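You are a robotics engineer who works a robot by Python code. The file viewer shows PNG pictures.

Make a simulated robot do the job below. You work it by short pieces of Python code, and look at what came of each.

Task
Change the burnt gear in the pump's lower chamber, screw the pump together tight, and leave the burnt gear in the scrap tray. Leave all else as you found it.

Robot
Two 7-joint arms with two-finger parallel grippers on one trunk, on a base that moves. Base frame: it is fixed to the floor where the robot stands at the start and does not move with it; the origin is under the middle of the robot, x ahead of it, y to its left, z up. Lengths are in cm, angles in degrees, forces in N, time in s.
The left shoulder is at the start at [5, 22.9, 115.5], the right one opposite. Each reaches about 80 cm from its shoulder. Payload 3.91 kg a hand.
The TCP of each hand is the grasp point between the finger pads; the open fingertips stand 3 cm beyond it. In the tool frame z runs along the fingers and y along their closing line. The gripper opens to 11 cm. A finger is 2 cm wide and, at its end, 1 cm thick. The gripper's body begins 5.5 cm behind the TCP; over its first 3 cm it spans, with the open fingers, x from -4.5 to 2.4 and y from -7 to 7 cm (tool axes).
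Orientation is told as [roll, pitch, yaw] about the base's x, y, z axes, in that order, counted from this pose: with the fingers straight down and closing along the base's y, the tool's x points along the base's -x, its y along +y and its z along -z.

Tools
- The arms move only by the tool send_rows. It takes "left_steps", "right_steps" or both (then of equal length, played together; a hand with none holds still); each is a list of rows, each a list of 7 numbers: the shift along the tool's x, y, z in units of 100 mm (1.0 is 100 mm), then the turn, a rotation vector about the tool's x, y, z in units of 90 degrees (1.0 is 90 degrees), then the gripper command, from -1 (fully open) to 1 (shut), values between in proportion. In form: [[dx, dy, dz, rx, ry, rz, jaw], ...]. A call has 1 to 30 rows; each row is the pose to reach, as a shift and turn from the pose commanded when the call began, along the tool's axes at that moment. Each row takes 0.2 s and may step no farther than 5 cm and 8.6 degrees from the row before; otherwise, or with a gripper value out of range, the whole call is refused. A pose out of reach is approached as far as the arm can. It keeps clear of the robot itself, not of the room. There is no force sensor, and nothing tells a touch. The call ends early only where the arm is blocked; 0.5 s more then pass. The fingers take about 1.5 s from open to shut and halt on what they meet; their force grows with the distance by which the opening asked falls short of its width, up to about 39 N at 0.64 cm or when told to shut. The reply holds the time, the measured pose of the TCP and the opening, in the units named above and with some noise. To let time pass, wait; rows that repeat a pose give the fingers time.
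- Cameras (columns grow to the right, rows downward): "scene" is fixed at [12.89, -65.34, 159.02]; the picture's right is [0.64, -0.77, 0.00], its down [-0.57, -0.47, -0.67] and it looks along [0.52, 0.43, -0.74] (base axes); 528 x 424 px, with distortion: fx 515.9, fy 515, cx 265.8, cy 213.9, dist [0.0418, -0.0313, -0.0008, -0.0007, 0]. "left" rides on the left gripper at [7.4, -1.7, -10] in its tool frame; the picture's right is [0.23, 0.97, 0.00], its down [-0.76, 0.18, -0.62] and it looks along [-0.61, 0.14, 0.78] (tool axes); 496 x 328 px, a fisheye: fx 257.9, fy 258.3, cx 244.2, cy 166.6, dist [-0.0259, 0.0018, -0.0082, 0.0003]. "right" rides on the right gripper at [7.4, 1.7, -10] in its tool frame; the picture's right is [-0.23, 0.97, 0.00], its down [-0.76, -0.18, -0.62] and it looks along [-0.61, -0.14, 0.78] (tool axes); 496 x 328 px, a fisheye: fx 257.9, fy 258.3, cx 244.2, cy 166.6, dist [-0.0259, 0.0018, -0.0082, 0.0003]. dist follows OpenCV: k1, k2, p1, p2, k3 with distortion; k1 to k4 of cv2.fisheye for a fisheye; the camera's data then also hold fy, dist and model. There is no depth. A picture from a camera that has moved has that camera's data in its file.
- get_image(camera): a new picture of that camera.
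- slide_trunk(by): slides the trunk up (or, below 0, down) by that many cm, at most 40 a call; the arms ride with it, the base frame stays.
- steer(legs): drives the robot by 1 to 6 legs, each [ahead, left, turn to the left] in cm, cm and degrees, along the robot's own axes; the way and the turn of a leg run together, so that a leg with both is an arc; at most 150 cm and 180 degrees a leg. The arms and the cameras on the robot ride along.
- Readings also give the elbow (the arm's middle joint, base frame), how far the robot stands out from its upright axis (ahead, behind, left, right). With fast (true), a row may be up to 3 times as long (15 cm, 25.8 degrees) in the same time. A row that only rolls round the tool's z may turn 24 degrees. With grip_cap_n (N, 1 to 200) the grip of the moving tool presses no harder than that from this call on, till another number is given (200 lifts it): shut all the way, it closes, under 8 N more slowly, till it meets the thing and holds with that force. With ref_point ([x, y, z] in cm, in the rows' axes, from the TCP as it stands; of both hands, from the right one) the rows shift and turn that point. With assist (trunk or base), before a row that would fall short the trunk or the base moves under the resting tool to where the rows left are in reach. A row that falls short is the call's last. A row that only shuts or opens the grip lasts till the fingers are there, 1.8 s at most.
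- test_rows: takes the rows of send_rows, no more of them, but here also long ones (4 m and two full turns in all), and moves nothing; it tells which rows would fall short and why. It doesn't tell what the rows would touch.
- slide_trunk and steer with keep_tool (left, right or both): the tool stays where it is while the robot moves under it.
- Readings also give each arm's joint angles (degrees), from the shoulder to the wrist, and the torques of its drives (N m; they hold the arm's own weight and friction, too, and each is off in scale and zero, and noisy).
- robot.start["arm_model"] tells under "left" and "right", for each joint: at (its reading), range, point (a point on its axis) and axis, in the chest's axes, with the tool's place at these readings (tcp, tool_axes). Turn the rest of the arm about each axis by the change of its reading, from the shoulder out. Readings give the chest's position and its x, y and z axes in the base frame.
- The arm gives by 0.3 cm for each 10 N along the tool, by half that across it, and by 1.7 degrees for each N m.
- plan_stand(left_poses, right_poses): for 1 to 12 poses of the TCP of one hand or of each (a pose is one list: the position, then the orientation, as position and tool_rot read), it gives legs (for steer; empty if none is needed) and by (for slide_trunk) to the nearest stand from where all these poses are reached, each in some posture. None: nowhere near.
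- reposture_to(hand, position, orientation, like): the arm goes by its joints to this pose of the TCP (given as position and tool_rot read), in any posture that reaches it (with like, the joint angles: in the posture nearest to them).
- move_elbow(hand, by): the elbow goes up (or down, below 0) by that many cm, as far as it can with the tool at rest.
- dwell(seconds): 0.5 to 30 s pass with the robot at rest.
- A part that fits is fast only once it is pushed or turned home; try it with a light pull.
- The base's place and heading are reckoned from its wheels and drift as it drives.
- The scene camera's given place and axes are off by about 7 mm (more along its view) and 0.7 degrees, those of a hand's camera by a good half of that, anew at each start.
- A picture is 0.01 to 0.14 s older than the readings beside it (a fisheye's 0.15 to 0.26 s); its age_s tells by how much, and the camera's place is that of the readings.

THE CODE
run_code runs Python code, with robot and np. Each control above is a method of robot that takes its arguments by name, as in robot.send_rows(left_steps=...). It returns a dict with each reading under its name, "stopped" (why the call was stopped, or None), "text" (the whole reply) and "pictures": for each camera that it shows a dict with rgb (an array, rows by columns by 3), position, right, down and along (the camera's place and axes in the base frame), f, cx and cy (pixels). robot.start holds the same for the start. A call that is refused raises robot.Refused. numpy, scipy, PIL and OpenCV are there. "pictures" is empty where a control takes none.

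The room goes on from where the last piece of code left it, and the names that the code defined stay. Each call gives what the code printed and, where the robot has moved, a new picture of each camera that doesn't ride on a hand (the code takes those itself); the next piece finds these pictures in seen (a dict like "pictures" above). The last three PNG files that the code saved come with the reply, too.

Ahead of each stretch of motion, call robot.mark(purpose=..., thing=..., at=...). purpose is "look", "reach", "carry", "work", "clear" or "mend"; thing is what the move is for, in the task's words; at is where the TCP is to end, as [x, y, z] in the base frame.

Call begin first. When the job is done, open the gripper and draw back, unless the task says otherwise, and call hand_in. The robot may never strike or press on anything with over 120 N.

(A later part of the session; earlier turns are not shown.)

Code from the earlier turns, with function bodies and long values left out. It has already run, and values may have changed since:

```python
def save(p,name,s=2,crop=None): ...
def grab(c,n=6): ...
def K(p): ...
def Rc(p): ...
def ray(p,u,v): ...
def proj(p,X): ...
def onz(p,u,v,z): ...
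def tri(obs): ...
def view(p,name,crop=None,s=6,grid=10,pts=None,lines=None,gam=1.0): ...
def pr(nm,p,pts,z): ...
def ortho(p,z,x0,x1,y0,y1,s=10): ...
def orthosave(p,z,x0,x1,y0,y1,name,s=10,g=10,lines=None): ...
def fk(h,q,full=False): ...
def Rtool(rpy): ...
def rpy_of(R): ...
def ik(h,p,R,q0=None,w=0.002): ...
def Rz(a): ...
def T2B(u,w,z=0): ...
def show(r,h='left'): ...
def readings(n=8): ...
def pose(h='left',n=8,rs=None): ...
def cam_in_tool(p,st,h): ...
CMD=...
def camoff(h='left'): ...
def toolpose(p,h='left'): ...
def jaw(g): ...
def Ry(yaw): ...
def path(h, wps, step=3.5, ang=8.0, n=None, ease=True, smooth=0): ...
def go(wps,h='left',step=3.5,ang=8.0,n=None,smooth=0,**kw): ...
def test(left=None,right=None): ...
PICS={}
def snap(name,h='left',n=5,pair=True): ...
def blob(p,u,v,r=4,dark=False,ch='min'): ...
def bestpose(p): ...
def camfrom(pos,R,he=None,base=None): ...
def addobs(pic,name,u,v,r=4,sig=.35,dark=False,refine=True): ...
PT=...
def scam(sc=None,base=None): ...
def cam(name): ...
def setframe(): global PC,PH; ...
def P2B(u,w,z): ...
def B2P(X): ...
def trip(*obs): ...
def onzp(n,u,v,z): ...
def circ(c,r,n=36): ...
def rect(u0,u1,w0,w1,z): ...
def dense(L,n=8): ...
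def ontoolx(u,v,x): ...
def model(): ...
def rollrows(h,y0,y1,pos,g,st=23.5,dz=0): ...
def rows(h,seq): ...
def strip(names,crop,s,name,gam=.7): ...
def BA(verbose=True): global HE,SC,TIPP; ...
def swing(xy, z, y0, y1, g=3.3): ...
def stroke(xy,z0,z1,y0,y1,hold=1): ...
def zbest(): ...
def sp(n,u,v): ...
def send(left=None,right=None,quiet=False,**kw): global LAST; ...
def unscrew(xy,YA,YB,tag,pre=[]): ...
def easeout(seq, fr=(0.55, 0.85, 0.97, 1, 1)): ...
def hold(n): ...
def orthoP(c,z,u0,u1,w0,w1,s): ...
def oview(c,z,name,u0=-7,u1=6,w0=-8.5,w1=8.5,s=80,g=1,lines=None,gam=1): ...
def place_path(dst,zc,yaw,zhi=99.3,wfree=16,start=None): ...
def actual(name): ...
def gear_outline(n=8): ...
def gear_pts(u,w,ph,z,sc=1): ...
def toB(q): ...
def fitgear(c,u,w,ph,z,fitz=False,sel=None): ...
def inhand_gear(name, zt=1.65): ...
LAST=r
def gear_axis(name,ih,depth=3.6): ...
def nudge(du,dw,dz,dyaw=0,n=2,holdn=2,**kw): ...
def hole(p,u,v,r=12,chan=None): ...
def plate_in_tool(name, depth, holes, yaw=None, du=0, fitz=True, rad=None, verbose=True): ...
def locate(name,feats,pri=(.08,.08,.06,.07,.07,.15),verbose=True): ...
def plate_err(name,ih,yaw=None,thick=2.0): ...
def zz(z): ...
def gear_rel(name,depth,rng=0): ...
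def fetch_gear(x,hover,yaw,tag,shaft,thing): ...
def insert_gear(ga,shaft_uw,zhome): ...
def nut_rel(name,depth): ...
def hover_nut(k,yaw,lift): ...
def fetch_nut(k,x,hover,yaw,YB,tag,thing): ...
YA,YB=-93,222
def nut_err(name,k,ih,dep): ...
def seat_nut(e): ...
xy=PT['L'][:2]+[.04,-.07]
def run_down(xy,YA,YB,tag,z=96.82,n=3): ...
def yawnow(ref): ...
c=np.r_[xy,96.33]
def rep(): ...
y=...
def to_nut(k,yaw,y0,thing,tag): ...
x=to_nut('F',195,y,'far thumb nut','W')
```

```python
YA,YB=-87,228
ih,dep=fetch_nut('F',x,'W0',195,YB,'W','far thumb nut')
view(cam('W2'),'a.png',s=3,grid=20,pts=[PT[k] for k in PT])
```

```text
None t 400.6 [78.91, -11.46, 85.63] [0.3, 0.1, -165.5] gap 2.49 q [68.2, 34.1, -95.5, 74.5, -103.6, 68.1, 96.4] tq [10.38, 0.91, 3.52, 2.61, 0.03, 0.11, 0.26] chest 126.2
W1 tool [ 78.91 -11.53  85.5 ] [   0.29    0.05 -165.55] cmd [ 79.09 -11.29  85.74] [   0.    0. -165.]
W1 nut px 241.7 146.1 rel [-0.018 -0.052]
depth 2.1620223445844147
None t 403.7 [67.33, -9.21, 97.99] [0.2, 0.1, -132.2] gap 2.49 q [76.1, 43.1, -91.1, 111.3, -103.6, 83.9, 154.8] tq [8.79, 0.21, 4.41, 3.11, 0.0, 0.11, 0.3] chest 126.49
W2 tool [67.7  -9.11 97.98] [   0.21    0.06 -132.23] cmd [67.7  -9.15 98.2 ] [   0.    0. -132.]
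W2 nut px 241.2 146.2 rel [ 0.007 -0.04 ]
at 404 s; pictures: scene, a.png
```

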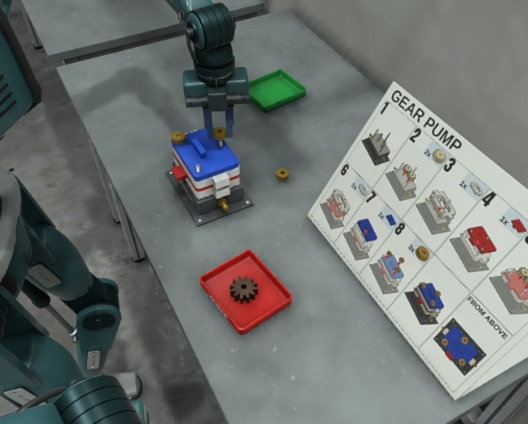

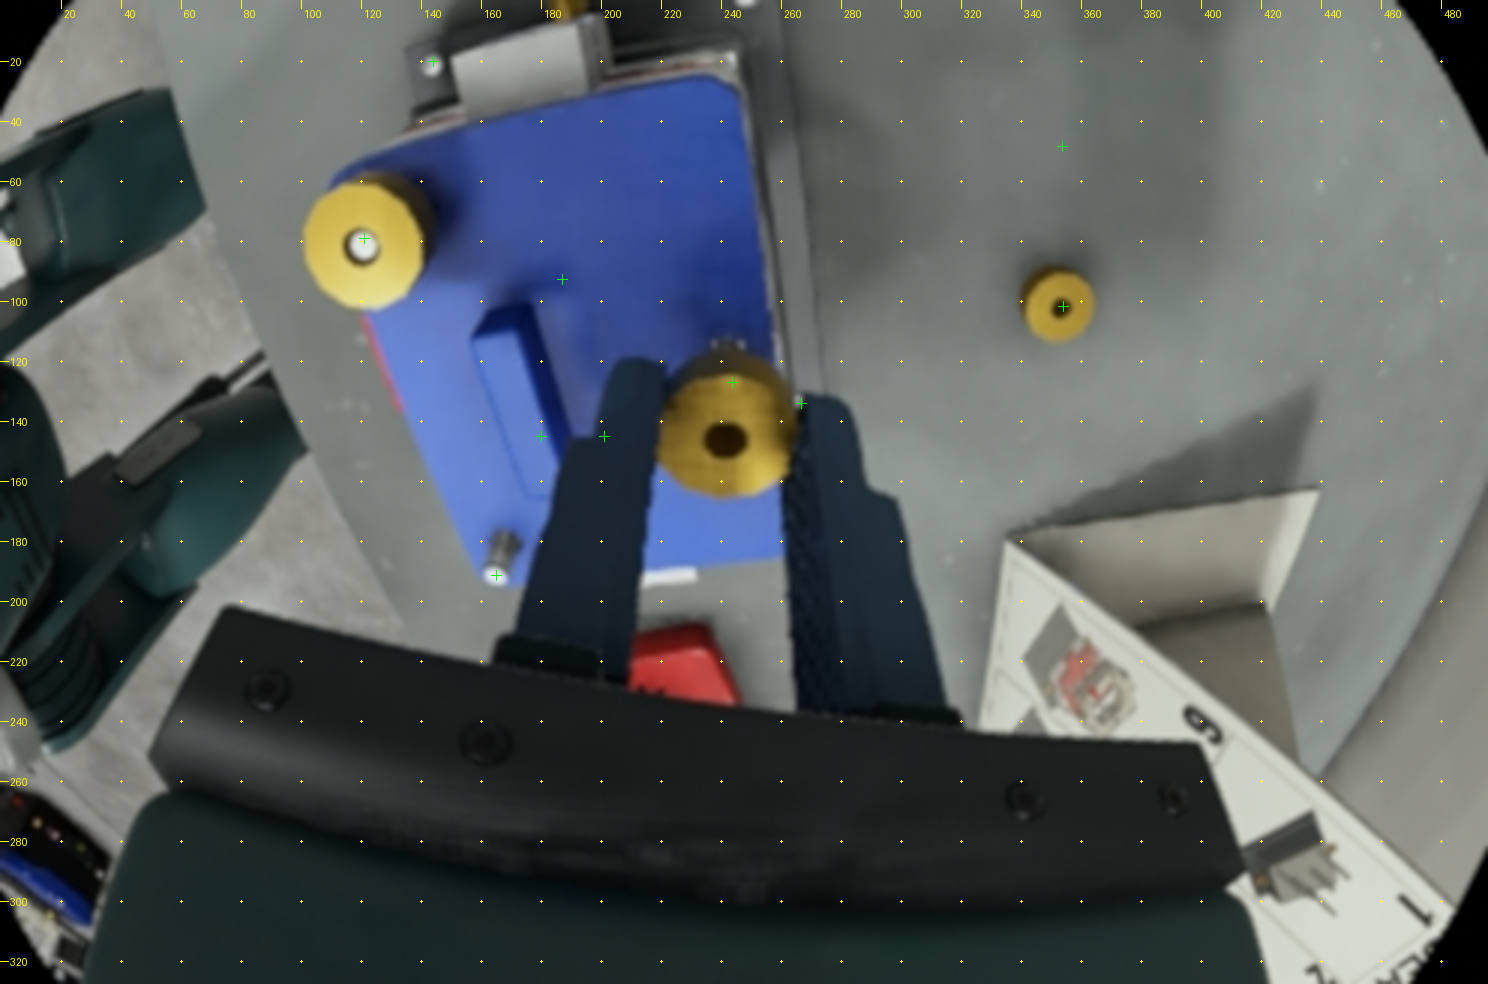

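```python
locate('W2',dict(s2=4.5,L=(120.6,81.2),R=4,nR=-4),pri=(.12,.12,.06,.07,.07,.15)); e=nut_err('W2','F',ih,dep)
robot.mark(purpose='work',thing='far thumb nut',at=[*PT['F'][:2],96.25])
ok=seat_nut(e); snap('W3')
def first_stroke(xy,YA,YB):
    c=np.r_[xy,96.55]; send([[c,Ry(YB-8),0]]+rollrows('left',YB-8,YA,c,0)+[[c,Ry(YA),0]]); print('z',zbest())
if ok and zbest()<97.1:
    xy=PT['F'][:2]+[.05,-.04]; first_stroke(xy,YA,YB); snap('W4'); strip(['W2','W3','W4'],(210,110,272,172),6,'b.png')
```

```text
W2 res [-0.1 -0.4  0.1 -0.   0.   0.3 -0.1 -0. ] d [ 0.14  0.08  0.07  0.04  0.01 -0.11] P-frame [ 3.489 -0.001 98.07 ] rpy [   0.19    0.11 -111.29] off [-0.07  0.05 -0.13]
nut bottom - stud top [-0.056  0.004  0.465]
None t 405.1 [67.65, -9.18, 96.94] [0.2, 0.0, -132.2] gap 2.49 q [75.0, 43.0, -91.6, 110.6, -104.6, 82.9, 154.5] tq [8.62, 0.2, 4.25, 3.23, 0.03, 0.15, 0.18] chest 126.49
z err -0.2392877015398227
None t 406.0 [67.74, -9.19, 96.72] [0.2, 0.0, -132.2] gap 2.49 q [74.6, 42.7, -91.7, 110.2, -105.0, 82.6, 154.4] tq [7.35, 0.37, 2.78, 3.03, -0.09, -0.12, 0.3] chest 126.47
z 96.70077098681888
W3 tool [67.78 -9.19 96.71] [   0.23    0.09 -132.14] cmd [67.76 -9.16 96.55] [   0.    0. -132.]
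None t 409.4 [67.74, -9.18, 96.6] [0.0, -0.2, -87.1] gap 2.49 q [90.9, 40.7, -110.7, 110.5, -96.8, 70.7, -158.2] tq [7.87, -1.01, 2.58, 2.25, 0.29, 0.31, 0.11] chest 126.06
z 96.6502452210253
W4 tool [67.81 -9.16 96.58] [  0.08  -0.09 -87.11] cmd [67.77 -9.12 96.55] [  0.   0. -87.]
at 409 s; pictures: scene, b.png
```

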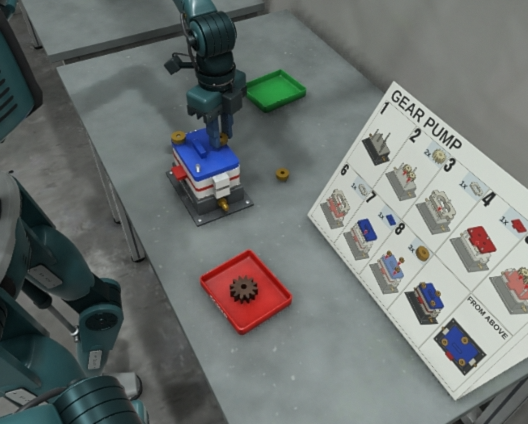

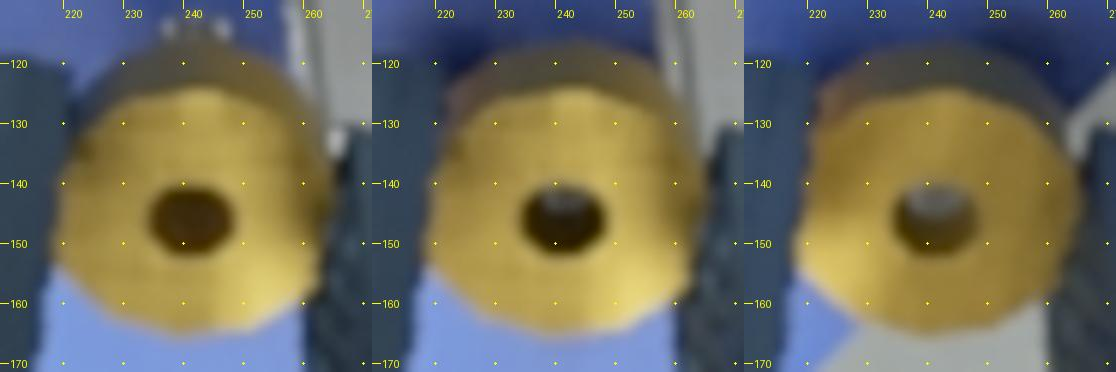

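```python
z,names=run_down(xy,YA,YB,'Wd',z=96.8)
def tighten(xy,YA,YB,tag):
    global y,c
    y1=YA+270
    send(swing(xy,96.42,YA,y1),quiet=True); c=np.r_[xy,96.33]
    y=y1-205
    send([[np.r_[xy,96.42],Ry(y1),0],[c,Ry(y1-8),0]]+rollrows('left',y1-8,y1-170,c,0)+rollrows('left',y1-170,y,c,0,st=12),quiet=True)
    def rep(): print('turned',y1-y,'lag',round(yawnow(y)-y,2),'tq7',LAST['left_joint torques'][6],'gap',LAST['left_finger_gap'],'z',round(zbest(),2))
    rep()
    while y>YA+8 and LAST['left_finger_gap']<2.58:
        y-=8; send([[c,Ry(y),0]],quiet=True); rep()
    snap(tag)
tighten(xy,YA,YB,'Wt'); strip(['W4']+names+['Wt'],(210,110,272,172),5,'b.png')
```

```text
None t 417.6 [67.81, -9.16, 96.67] [-0.1, -0.2, -87.6] gap 2.5 q [89.8, 40.7, -110.0, 110.2, -97.5, 71.0, -158.8] tq [8.13, -0.36, 2.53, 3.38, 0.33, 0.28, 0.12] chest 126.32
Wd0 tool [67.78 -9.14 96.59] [ -0.03  -0.23 -87.53] cmd [67.77 -9.12 96.62] [  0.   0. -87.]
None t 425.5 [67.77, -9.15, 96.26] [0.0, -0.1, -87.6] gap 2.49 q [91.4, 40.5, -111.6, 110.4, -96.5, 70.2, -158.8] tq [7.94, -1.36, 2.55, 3.75, 0.27, 0.38, 0.13] chest 125.92
Wd1 tool [67.88 -9.08 96.47] [ -0.08  -0.14 -87.67] cmd [67.77 -9.12 96.49] [  0.   0. -87.]
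None t 433.6 [67.68, -9.23, 96.34] [0.0, 0.0, -87.5] gap 2.49 q [91.0, 40.2, -111.7, 110.1, -96.8, 70.1, -158.6] tq [7.52, -1.34, 2.51, 2.89, 0.26, 0.21, 0.11] chest 126.02
Wd2 tool [67.62 -9.09 96.4 ] [  0.02   0.06 -87.54] cmd [67.77 -9.12 96.36] [  0.   0. -87.]
turned 205 lag 0.3 tq7 -0.24 gap 2.49 z 96.25
turned 213 lag 0.2 tq7 -0.34 gap 2.49 z 96.27
turned 221 lag 0.3 tq7 -0.47 gap 2.52 z 96.22
turned 229 lag 0.8 tq7 -0.69 gap 2.53 z 96.11
turned 237 lag 0.6 tq7 -0.49 gap 2.59 z 96.17
Wt tool [67.78 -9.04 96.19] [  0.27  -0.35 -53.4 ] cmd [67.77 -9.12 96.33] [  0.   0. -54.]
at 442 s; pictures: scene, b.png
```

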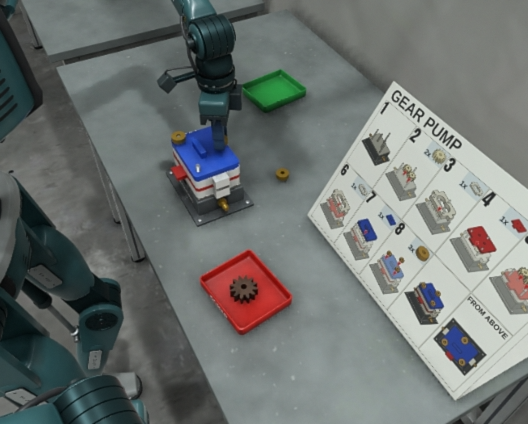

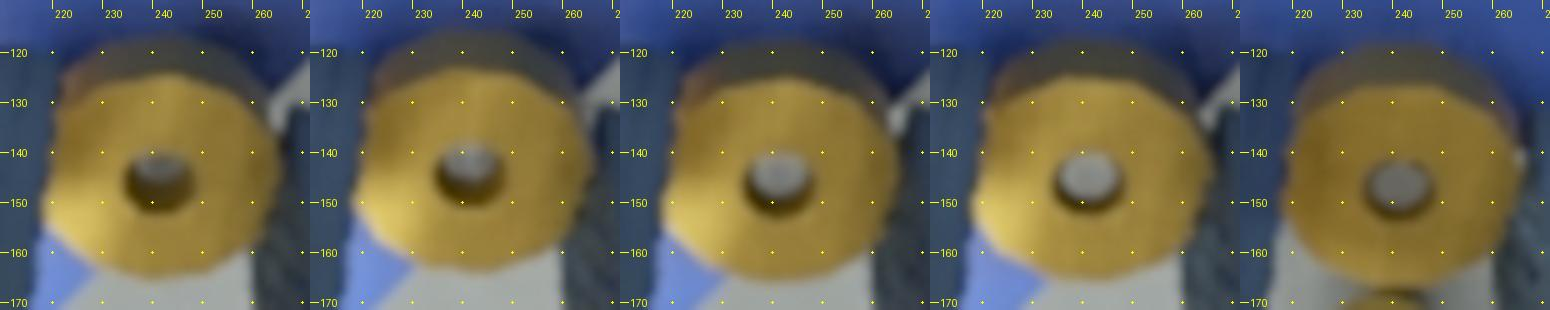

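```python
x=to_nut('R',175,y,'right thumb nut','X')
assert np.abs(x).max()<.4
YA,YB=-95,220
ih,dep=fetch_nut('R',x,'X0',175,YB,'X','right thumb nut')
view(cam('X2'),'a.png',s=3,grid=20,pts=[PT[k] for k in PT])
```

```text
None t 447.7 [77.02, -17.05, 88.38] [0.2, 0.0, 174.5] gap 4.17 q [77.0, 24.9, -104.1, 70.3, -95.1, 67.6, 80.4] tq [11.9, 0.39, 3.78, 2.13, 0.04, 0.11, 0.21] chest 126.02
X0 tool [ 77.06 -17.09  88.57] [  0.07   0.01 174.59] cmd [ 77.13 -17.15  88.6 ] [  0.   0. 175.]
X0 nut px 242.2 120.3 rel [-0.006 -0.163]
None t 449.6 [77.26, -17.15, 85.81] [0.2, 0.0, 174.5] gap 2.5 q [73.9, 23.0, -104.5, 65.7, -95.7, 65.1, 78.3] tq [11.03, -0.01, 3.23, 1.49, 0.08, 0.12, 0.25] chest 126.02
X1 tool [ 77.31 -17.31  85.82] [  0.1   -0.03 174.55] cmd [ 77.29 -17.17  85.76] [  0.   0. 175.]
X1 nut px 240.6 147.2 rel [0.004 0.145]
depth 2.3324947191140097
None t 453.1 [59.69, -10.72, 98.11] [0.1, -0.2, -140.4] gap 2.5 q [86.9, 33.9, -103.9, 118.8, -100.1, 77.5, 164.0] tq [8.92, 0.82, 3.98, 2.84, 0.08, 0.32, 0.21] chest 125.78
X2 tool [ 59.85 -10.68  98.08] [   0.27   -0.19 -140.36] cmd [ 59.86 -10.89  98.2 ] [   0.    0. -140.]
X2 nut px 240.8 147.1 rel [-0.008  0.139]
at 453 s; pictures: scene, a.png
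```

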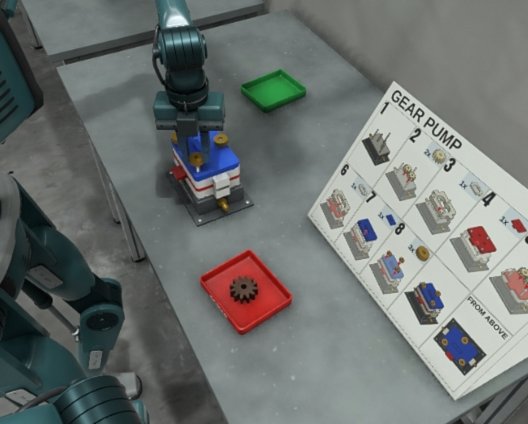

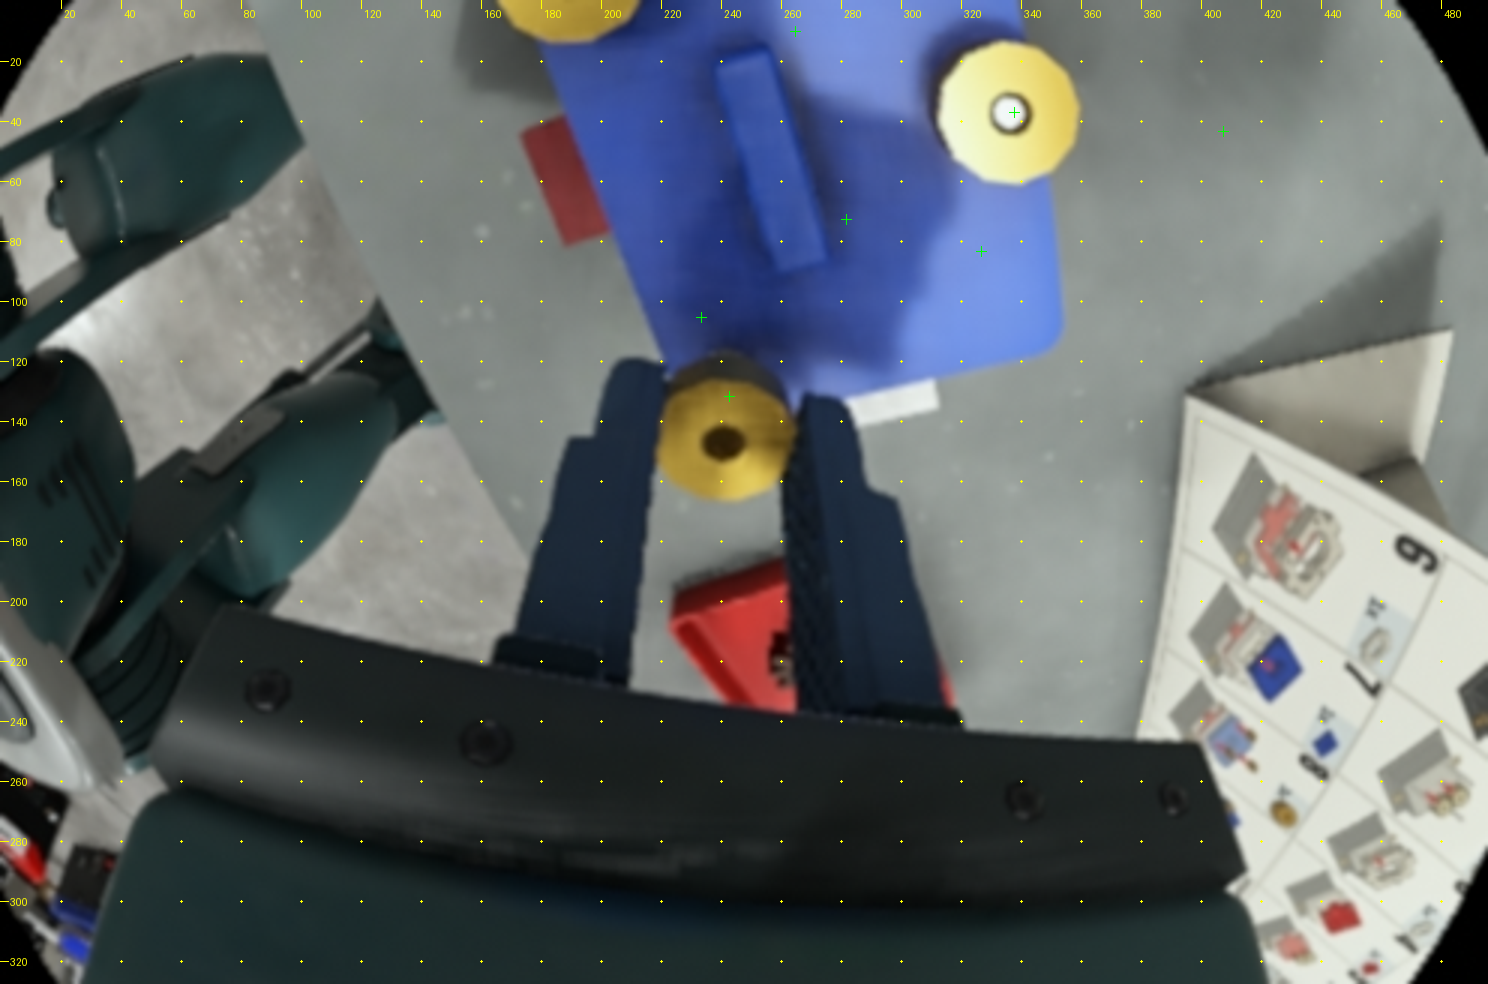

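```python
X,res=tri([(cam(n),*blob(PICS[n],u,v,3,ch='mean')) for n,u,v in [('L2',317,24),('L3',292.7,90.5),('L6',321,105.5),('G0',343,96.5),('H0',348.3,80),('E3',347,107),('G4',351.5,91)]]); print(X,res); PT['k1']=X
dep=2.25; ih=nut_rel('X2',dep)
locate('X2',dict(F=6,k1=blob(PICS['X2'],160,76.5,3.5,ch='mean')),pri=(.12,.12,.06,.07,.07,.15)); e=nut_err('X2','R',ih,dep)
robot.mark(purpose='work',thing='right thumb nut',at=[*PT['R'][:2],96.25])
ok=seat_nut(e); snap('X3')
if ok and zbest()<97.15:
    xy=PT['R'][:2]+[.04,-.06]; first_stroke(xy,YA,YB); snap('X4'); strip(['X2','X3','X4'],(210,110,272,172),6,'b.png')
```

```text
[52.74 -5.6  81.89] [[-0.1, -0.1], [-0.0, 0.0], [0.0, 0.1], [0.1, 0.0], [-0.0, 0.1], [-0.0, -0.1], [-0.1, 0.1]]
X2 nut px 240.8 147.1 rel [0.004 0.083]
X2 res [ 0.   0.   0.  -0.1] d [ 0.1  -0.04 -0.01  0.   -0.02 -0.06] P-frame [-3.163 -4.324 98.09 ] rpy [   0.21   -0.15 -119.38] off [ 0.    0.14 -0.11]
nut bottom - stud top [0.083 0.116 0.378]
None t 454.5 [59.66, -10.89, 97.16] [0.2, 0.2, -140.3] gap 2.5 q [85.8, 33.0, -104.5, 117.9, -101.4, 77.1, 164.3] tq [8.38, -1.2, 3.67, 3.39, 0.31, -0.48, 0.3] chest 125.78
z err -0.04832256193347462
None t 455.4 [59.77, -10.89, 96.98] [0.3, 0.2, -140.3] gap 2.5 q [85.5, 33.1, -104.7, 117.7, -101.9, 76.8, 164.2] tq [5.7, -0.89, 2.05, 3.38, 0.47, -0.98, 0.15] chest 125.8
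z 96.9494397576785
X3 tool [ 59.95 -10.95  96.84] [   0.29    0.19 -140.29] cmd [ 59.78 -11.01  96.55] [   0.    0. -140.]
None t 458.9 [59.68, -10.91, 96.76] [0.1, -0.3, -95.2] gap 2.5 q [98.7, 28.4, -119.7, 117.6, -95.4, 63.8, -148.8] tq [6.83, -1.68, 2.96, 2.08, 0.08, -0.86, 0.14] chest 125.74
z 96.72303725133995
X4 tool [ 59.74 -10.89  96.73] [  0.19  -0.22 -95.29] cmd [ 59.76 -10.99  96.55] [  0.   0. -95.]
at 459 s; pictures: scene, b.png
```

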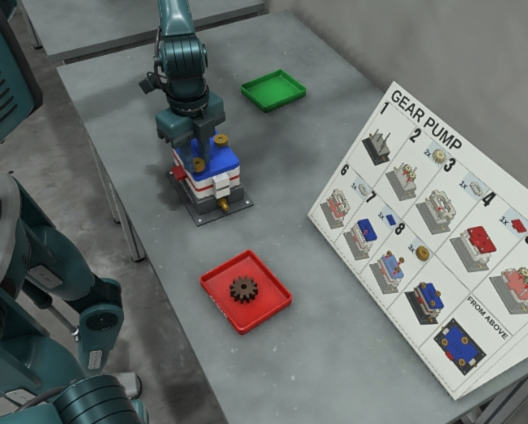

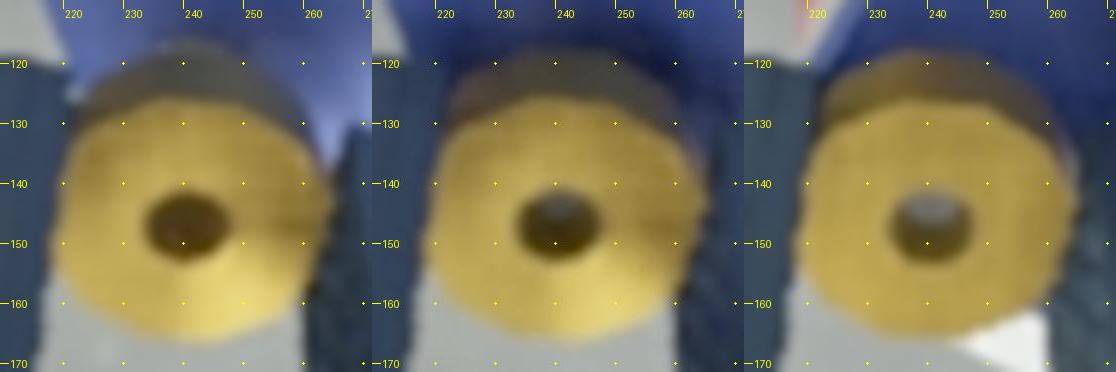

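```python
test(swing(xy,96.8,YA,YB))
z,names=run_down(xy,YA,YB,'Xd',z=96.8)
tighten(xy,YA,YB,'Xt'); strip(['X4']+names+['Xt'],(210,110,272,172),5,'b.png')
```

```text
every row is in reach
None t 467.1 [59.7, -11.05, 96.62] [0.0, -0.2, -95.7] gap 2.51 q [99.5, 27.7, -120.9, 117.4, -94.8, 62.6, -149.1] tq [7.76, -1.06, 2.77, 3.14, 0.3, 0.04, 0.26] chest 125.92
Xd0 tool [ 59.87 -11.07  96.62] [  0.04  -0.23 -95.64] cmd [ 59.76 -10.99  96.62] [  0.   0. -95.]
None t 475.1 [59.74, -11.05, 96.48] [0.0, -0.3, -95.3] gap 2.48 q [99.7, 27.5, -121.1, 117.3, -94.8, 62.3, -148.6] tq [8.14, -1.2, 2.4, 2.74, 0.43, 0.5, 0.19] chest 125.7
Xd1 tool [ 59.8  -11.15  96.63] [  0.03  -0.16 -95.21] cmd [ 59.76 -10.99  96.49] [  0.   0. -95.]
None t 483.2 [59.7, -10.91, 96.41] [0.0, 0.1, -95.5] gap 2.47 q [99.7, 27.3, -121.6, 117.2, -94.8, 62.1, -148.9] tq [7.88, -1.14, 2.91, 2.07, 0.24, -0.41, 0.12] chest 126.03
Xd2 tool [ 59.8  -10.92  96.39] [  0.03  -0.03 -95.49] cmd [ 59.76 -10.99  96.36] [  0.   0. -95.]
turned 205 lag -0.1 tq7 0.0 gap 2.49 z 96.19
turned 213 lag 0.1 tq7 -0.22 gap 2.49 z 96.23
turned 221 lag 0.4 tq7 -0.4 gap 2.51 z 96.22
turned 229 lag 1.0 tq7 -0.65 gap 2.52 z 96.23
turned 237 lag 0.8 tq7 -0.49 gap 2.6 z 96.24
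Xt tool [ 59.76 -10.88  96.21] [  0.19  -0.23 -61.2 ] cmd [ 59.76 -10.99  96.33] [  0.   0. -62.]
at 492 s; pictures: scene, b.png
```

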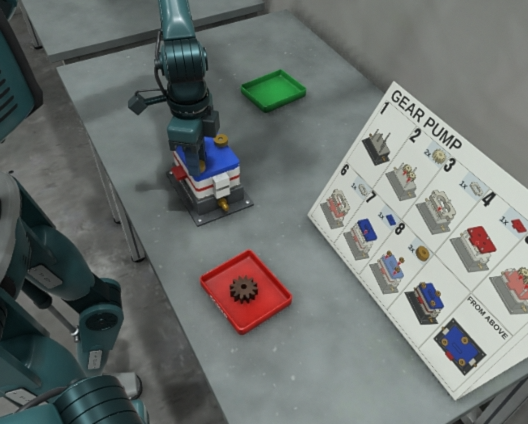

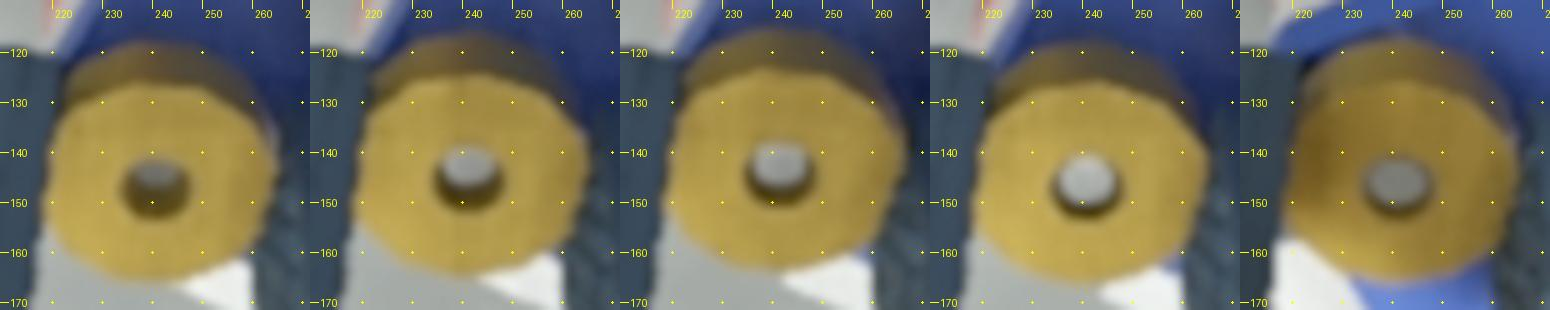

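```python
end=P2B(-7,14,110)
robot.mark(purpose='clear',thing='pump',at=list(end))
c=CMD['left'][0].copy()
send([[c,Ry(y),3.4]]+easeout(path('left',[(c+[0,0,2],y,3.4,1.2),(c+[0,0,7],y+8,7,2.5),(end,-38,11)],smooth=1)))
PICS['S12']=grab('scene',12); snap('Z')
strip(['S0','S12'],(160,115,260,230),7,'a.png',gam=1); view(PICS['S12'],'b.png',s=2.5,grid=0); view(cam('Z'),'c.png',s=2.5,grid=0)
```

```text
STOPPED time: 494.8
left_position: [62.78, 6.38, 109.65]
left_tool_rot: [-0.3, 0.0, -39.8]
left_finger_gap: 10.98
left_joint angles: [124.5, 72.2, -119.6, 143.9, -81.1, 84.0, -113.3]
left_joint torques: [4.7, -4.5, 2.54, 0.1, 0.05, 0.27, 0.29]
left_elbow: [69.37, 35.62, 131.42]
left hand out of reach, approached as far as the arm can: row 12 (row 12: joint 4 at its end (1 is at the shoulder); short by 1.1 cm and 1.0 degrees)
right_position: [17.62, -45.53, 97.1]
right_tool_rot: [0.2, 0.0, -37.9]
right_finger_gap: 11.03
right_joint angles: [45.4, 108.1, -76.5, 128.8, -98.8, 59.0, -155.2]
right_joint torques: [1.35, 5.02, 3.8, 0.91, -0.08, 0.05, 0.1]
right_elbow: [-6.96, -37.64, 131.44]
left joints allow a turn about the tool's z of: [60.0, -280.0]
trunk travel left (down, up): [-48.0, 2.3]
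robot x, y, heading: [25.51, 4.17, -38.0]
stands out: [32.0, 29.5, 58.1, 59.0]
chest position: [25.78, 3.75, 125.87]
chest axes: [[0.7882, -0.6155, -0.0001], [0.6155, 0.7882, 0.0001], [0.0, -0.0001, 1.0]]
Traceback (most recent call last):
  File "code101", line 5, in <module>
    send([[c,Ry(y),3.4]]+easeout(path('left',[(c+[0,0,2],y,3.4,1.2),(c+[0,0,7],y+8,7,2.5),(end,-38,11)],smooth=1)))
    ~~~~^^^^^^^^^^^^^^^^^^^^^^^^^^^^^^^^^^^^^^^^^^^^^^^^^^^^^^^^^^^^^^^^^^^^^^^^^^^^^^^^^^^^^^^^^^^^^^^^^^^^^^^^^^^
  File "code31", line 11, in send
    print('STOPPED',r['text']); raise RuntimeError('stopped')
                                ^^^^^^^^^^^^^^^^^^^^^^^^^^^^^
RuntimeError: stopped
at 495 s; pictures: scene
```

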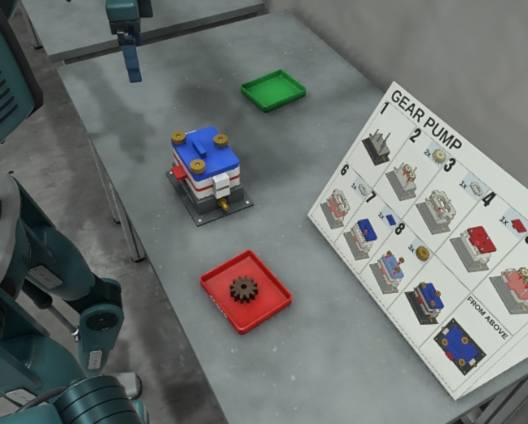

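```python
PICS['S12']=grab('scene',12); snap('Z')
strip(['S0','S12'],(160,115,260,230),7,'a.png',gam=1); strip(['S0','S12'],(185,55,330,345),4,'b.png',gam=1); view(cam('Z'),'c.png',s=2.5,grid=0)
```

```text
Z tool [ 62.86   6.38 109.66] [ -0.07  -0.01 -39.8 ] cmd [ 62.86   7.73 110.  ] [  0.   0. -38.]
at 495 s; pictures: a.png, b.png, c.png
```

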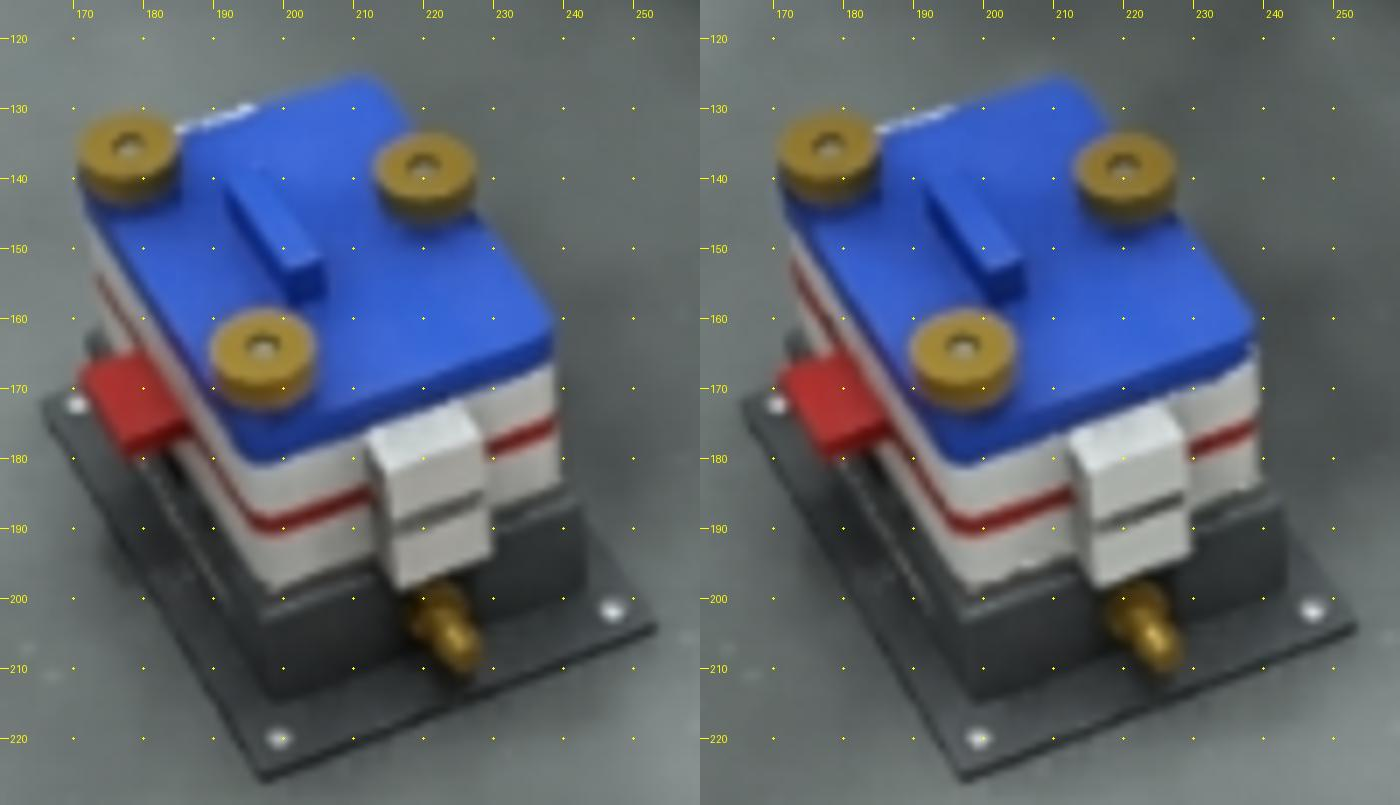

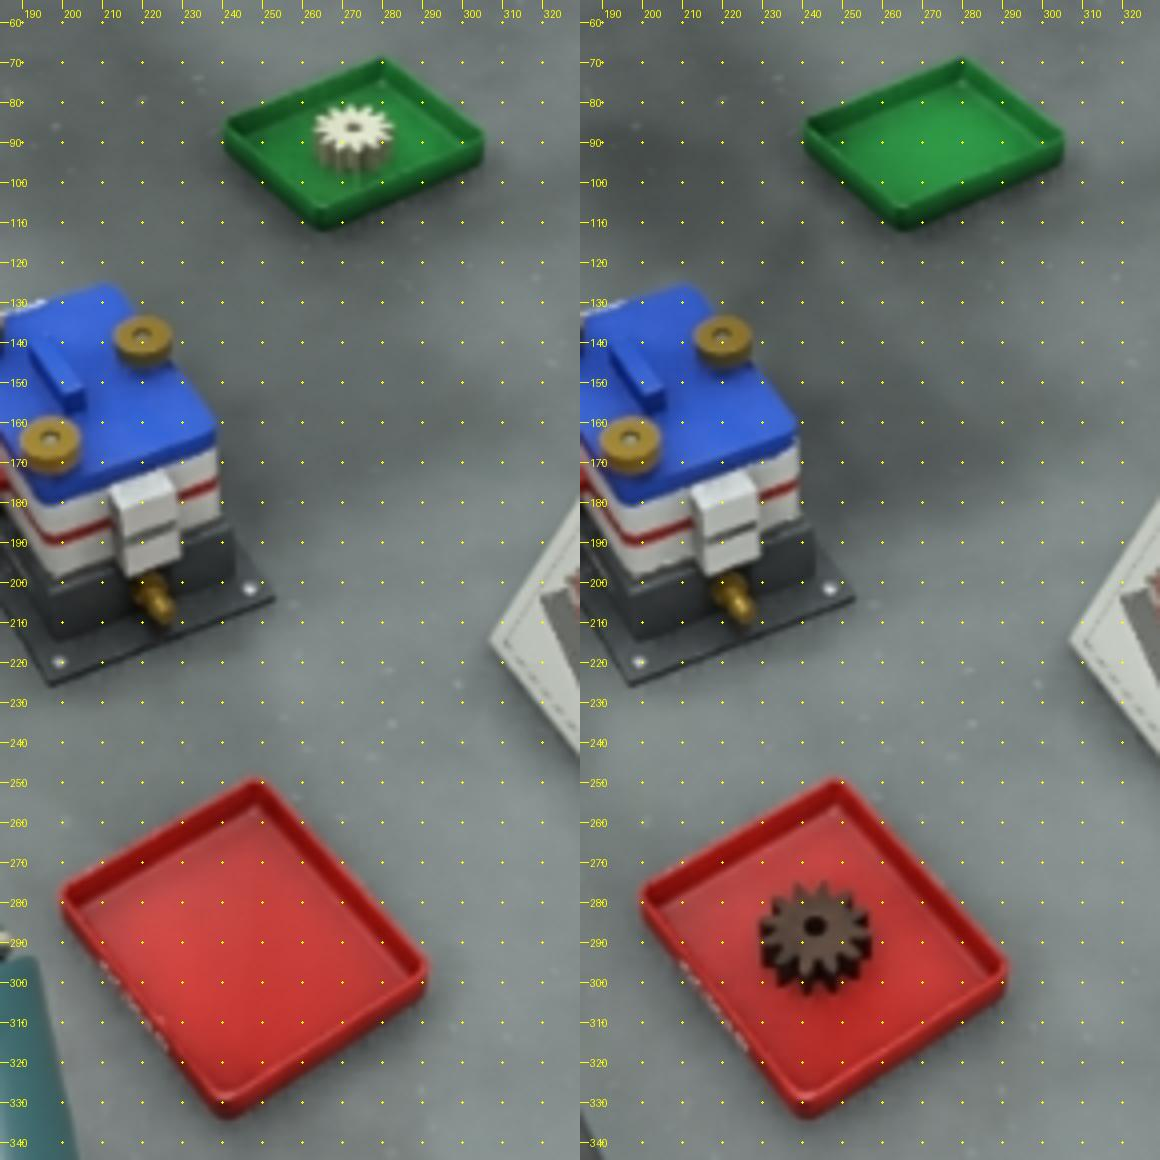

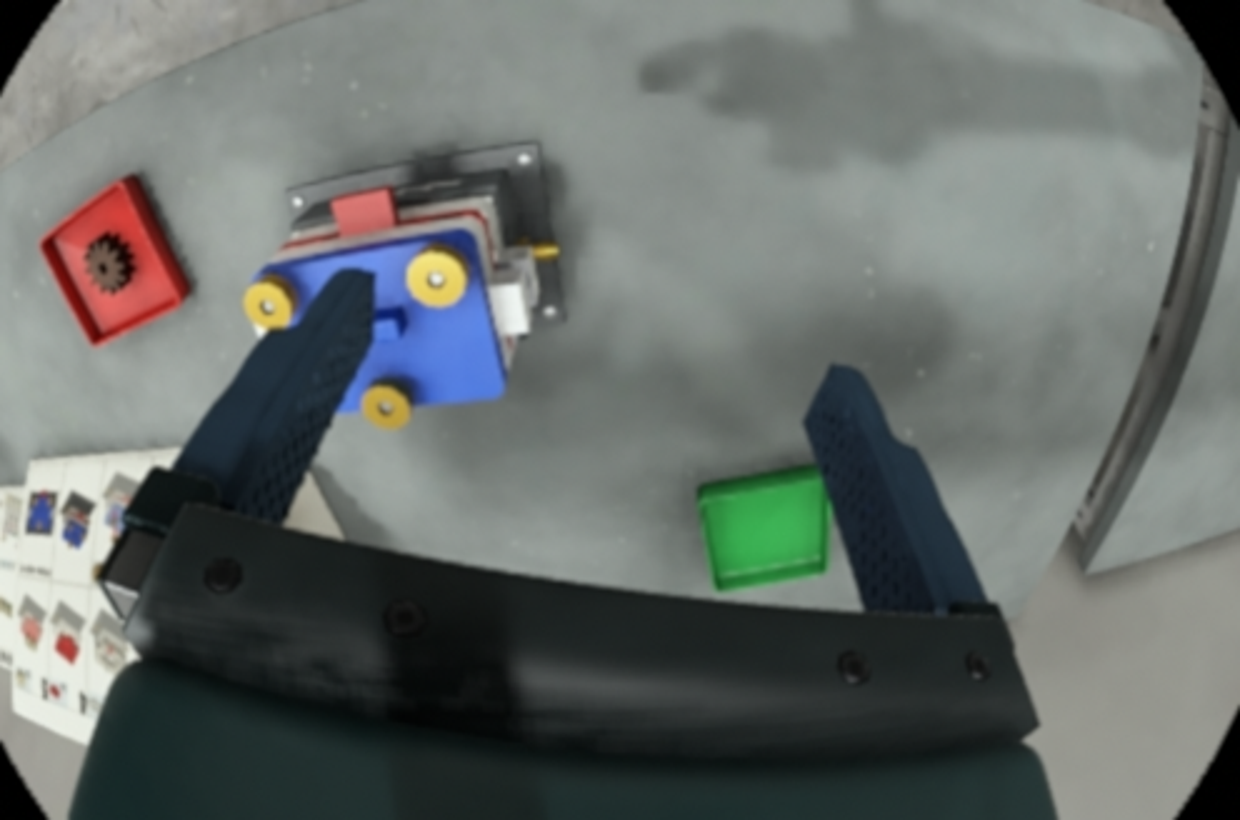

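Request:
hand_in()

```text
Handed in.
```

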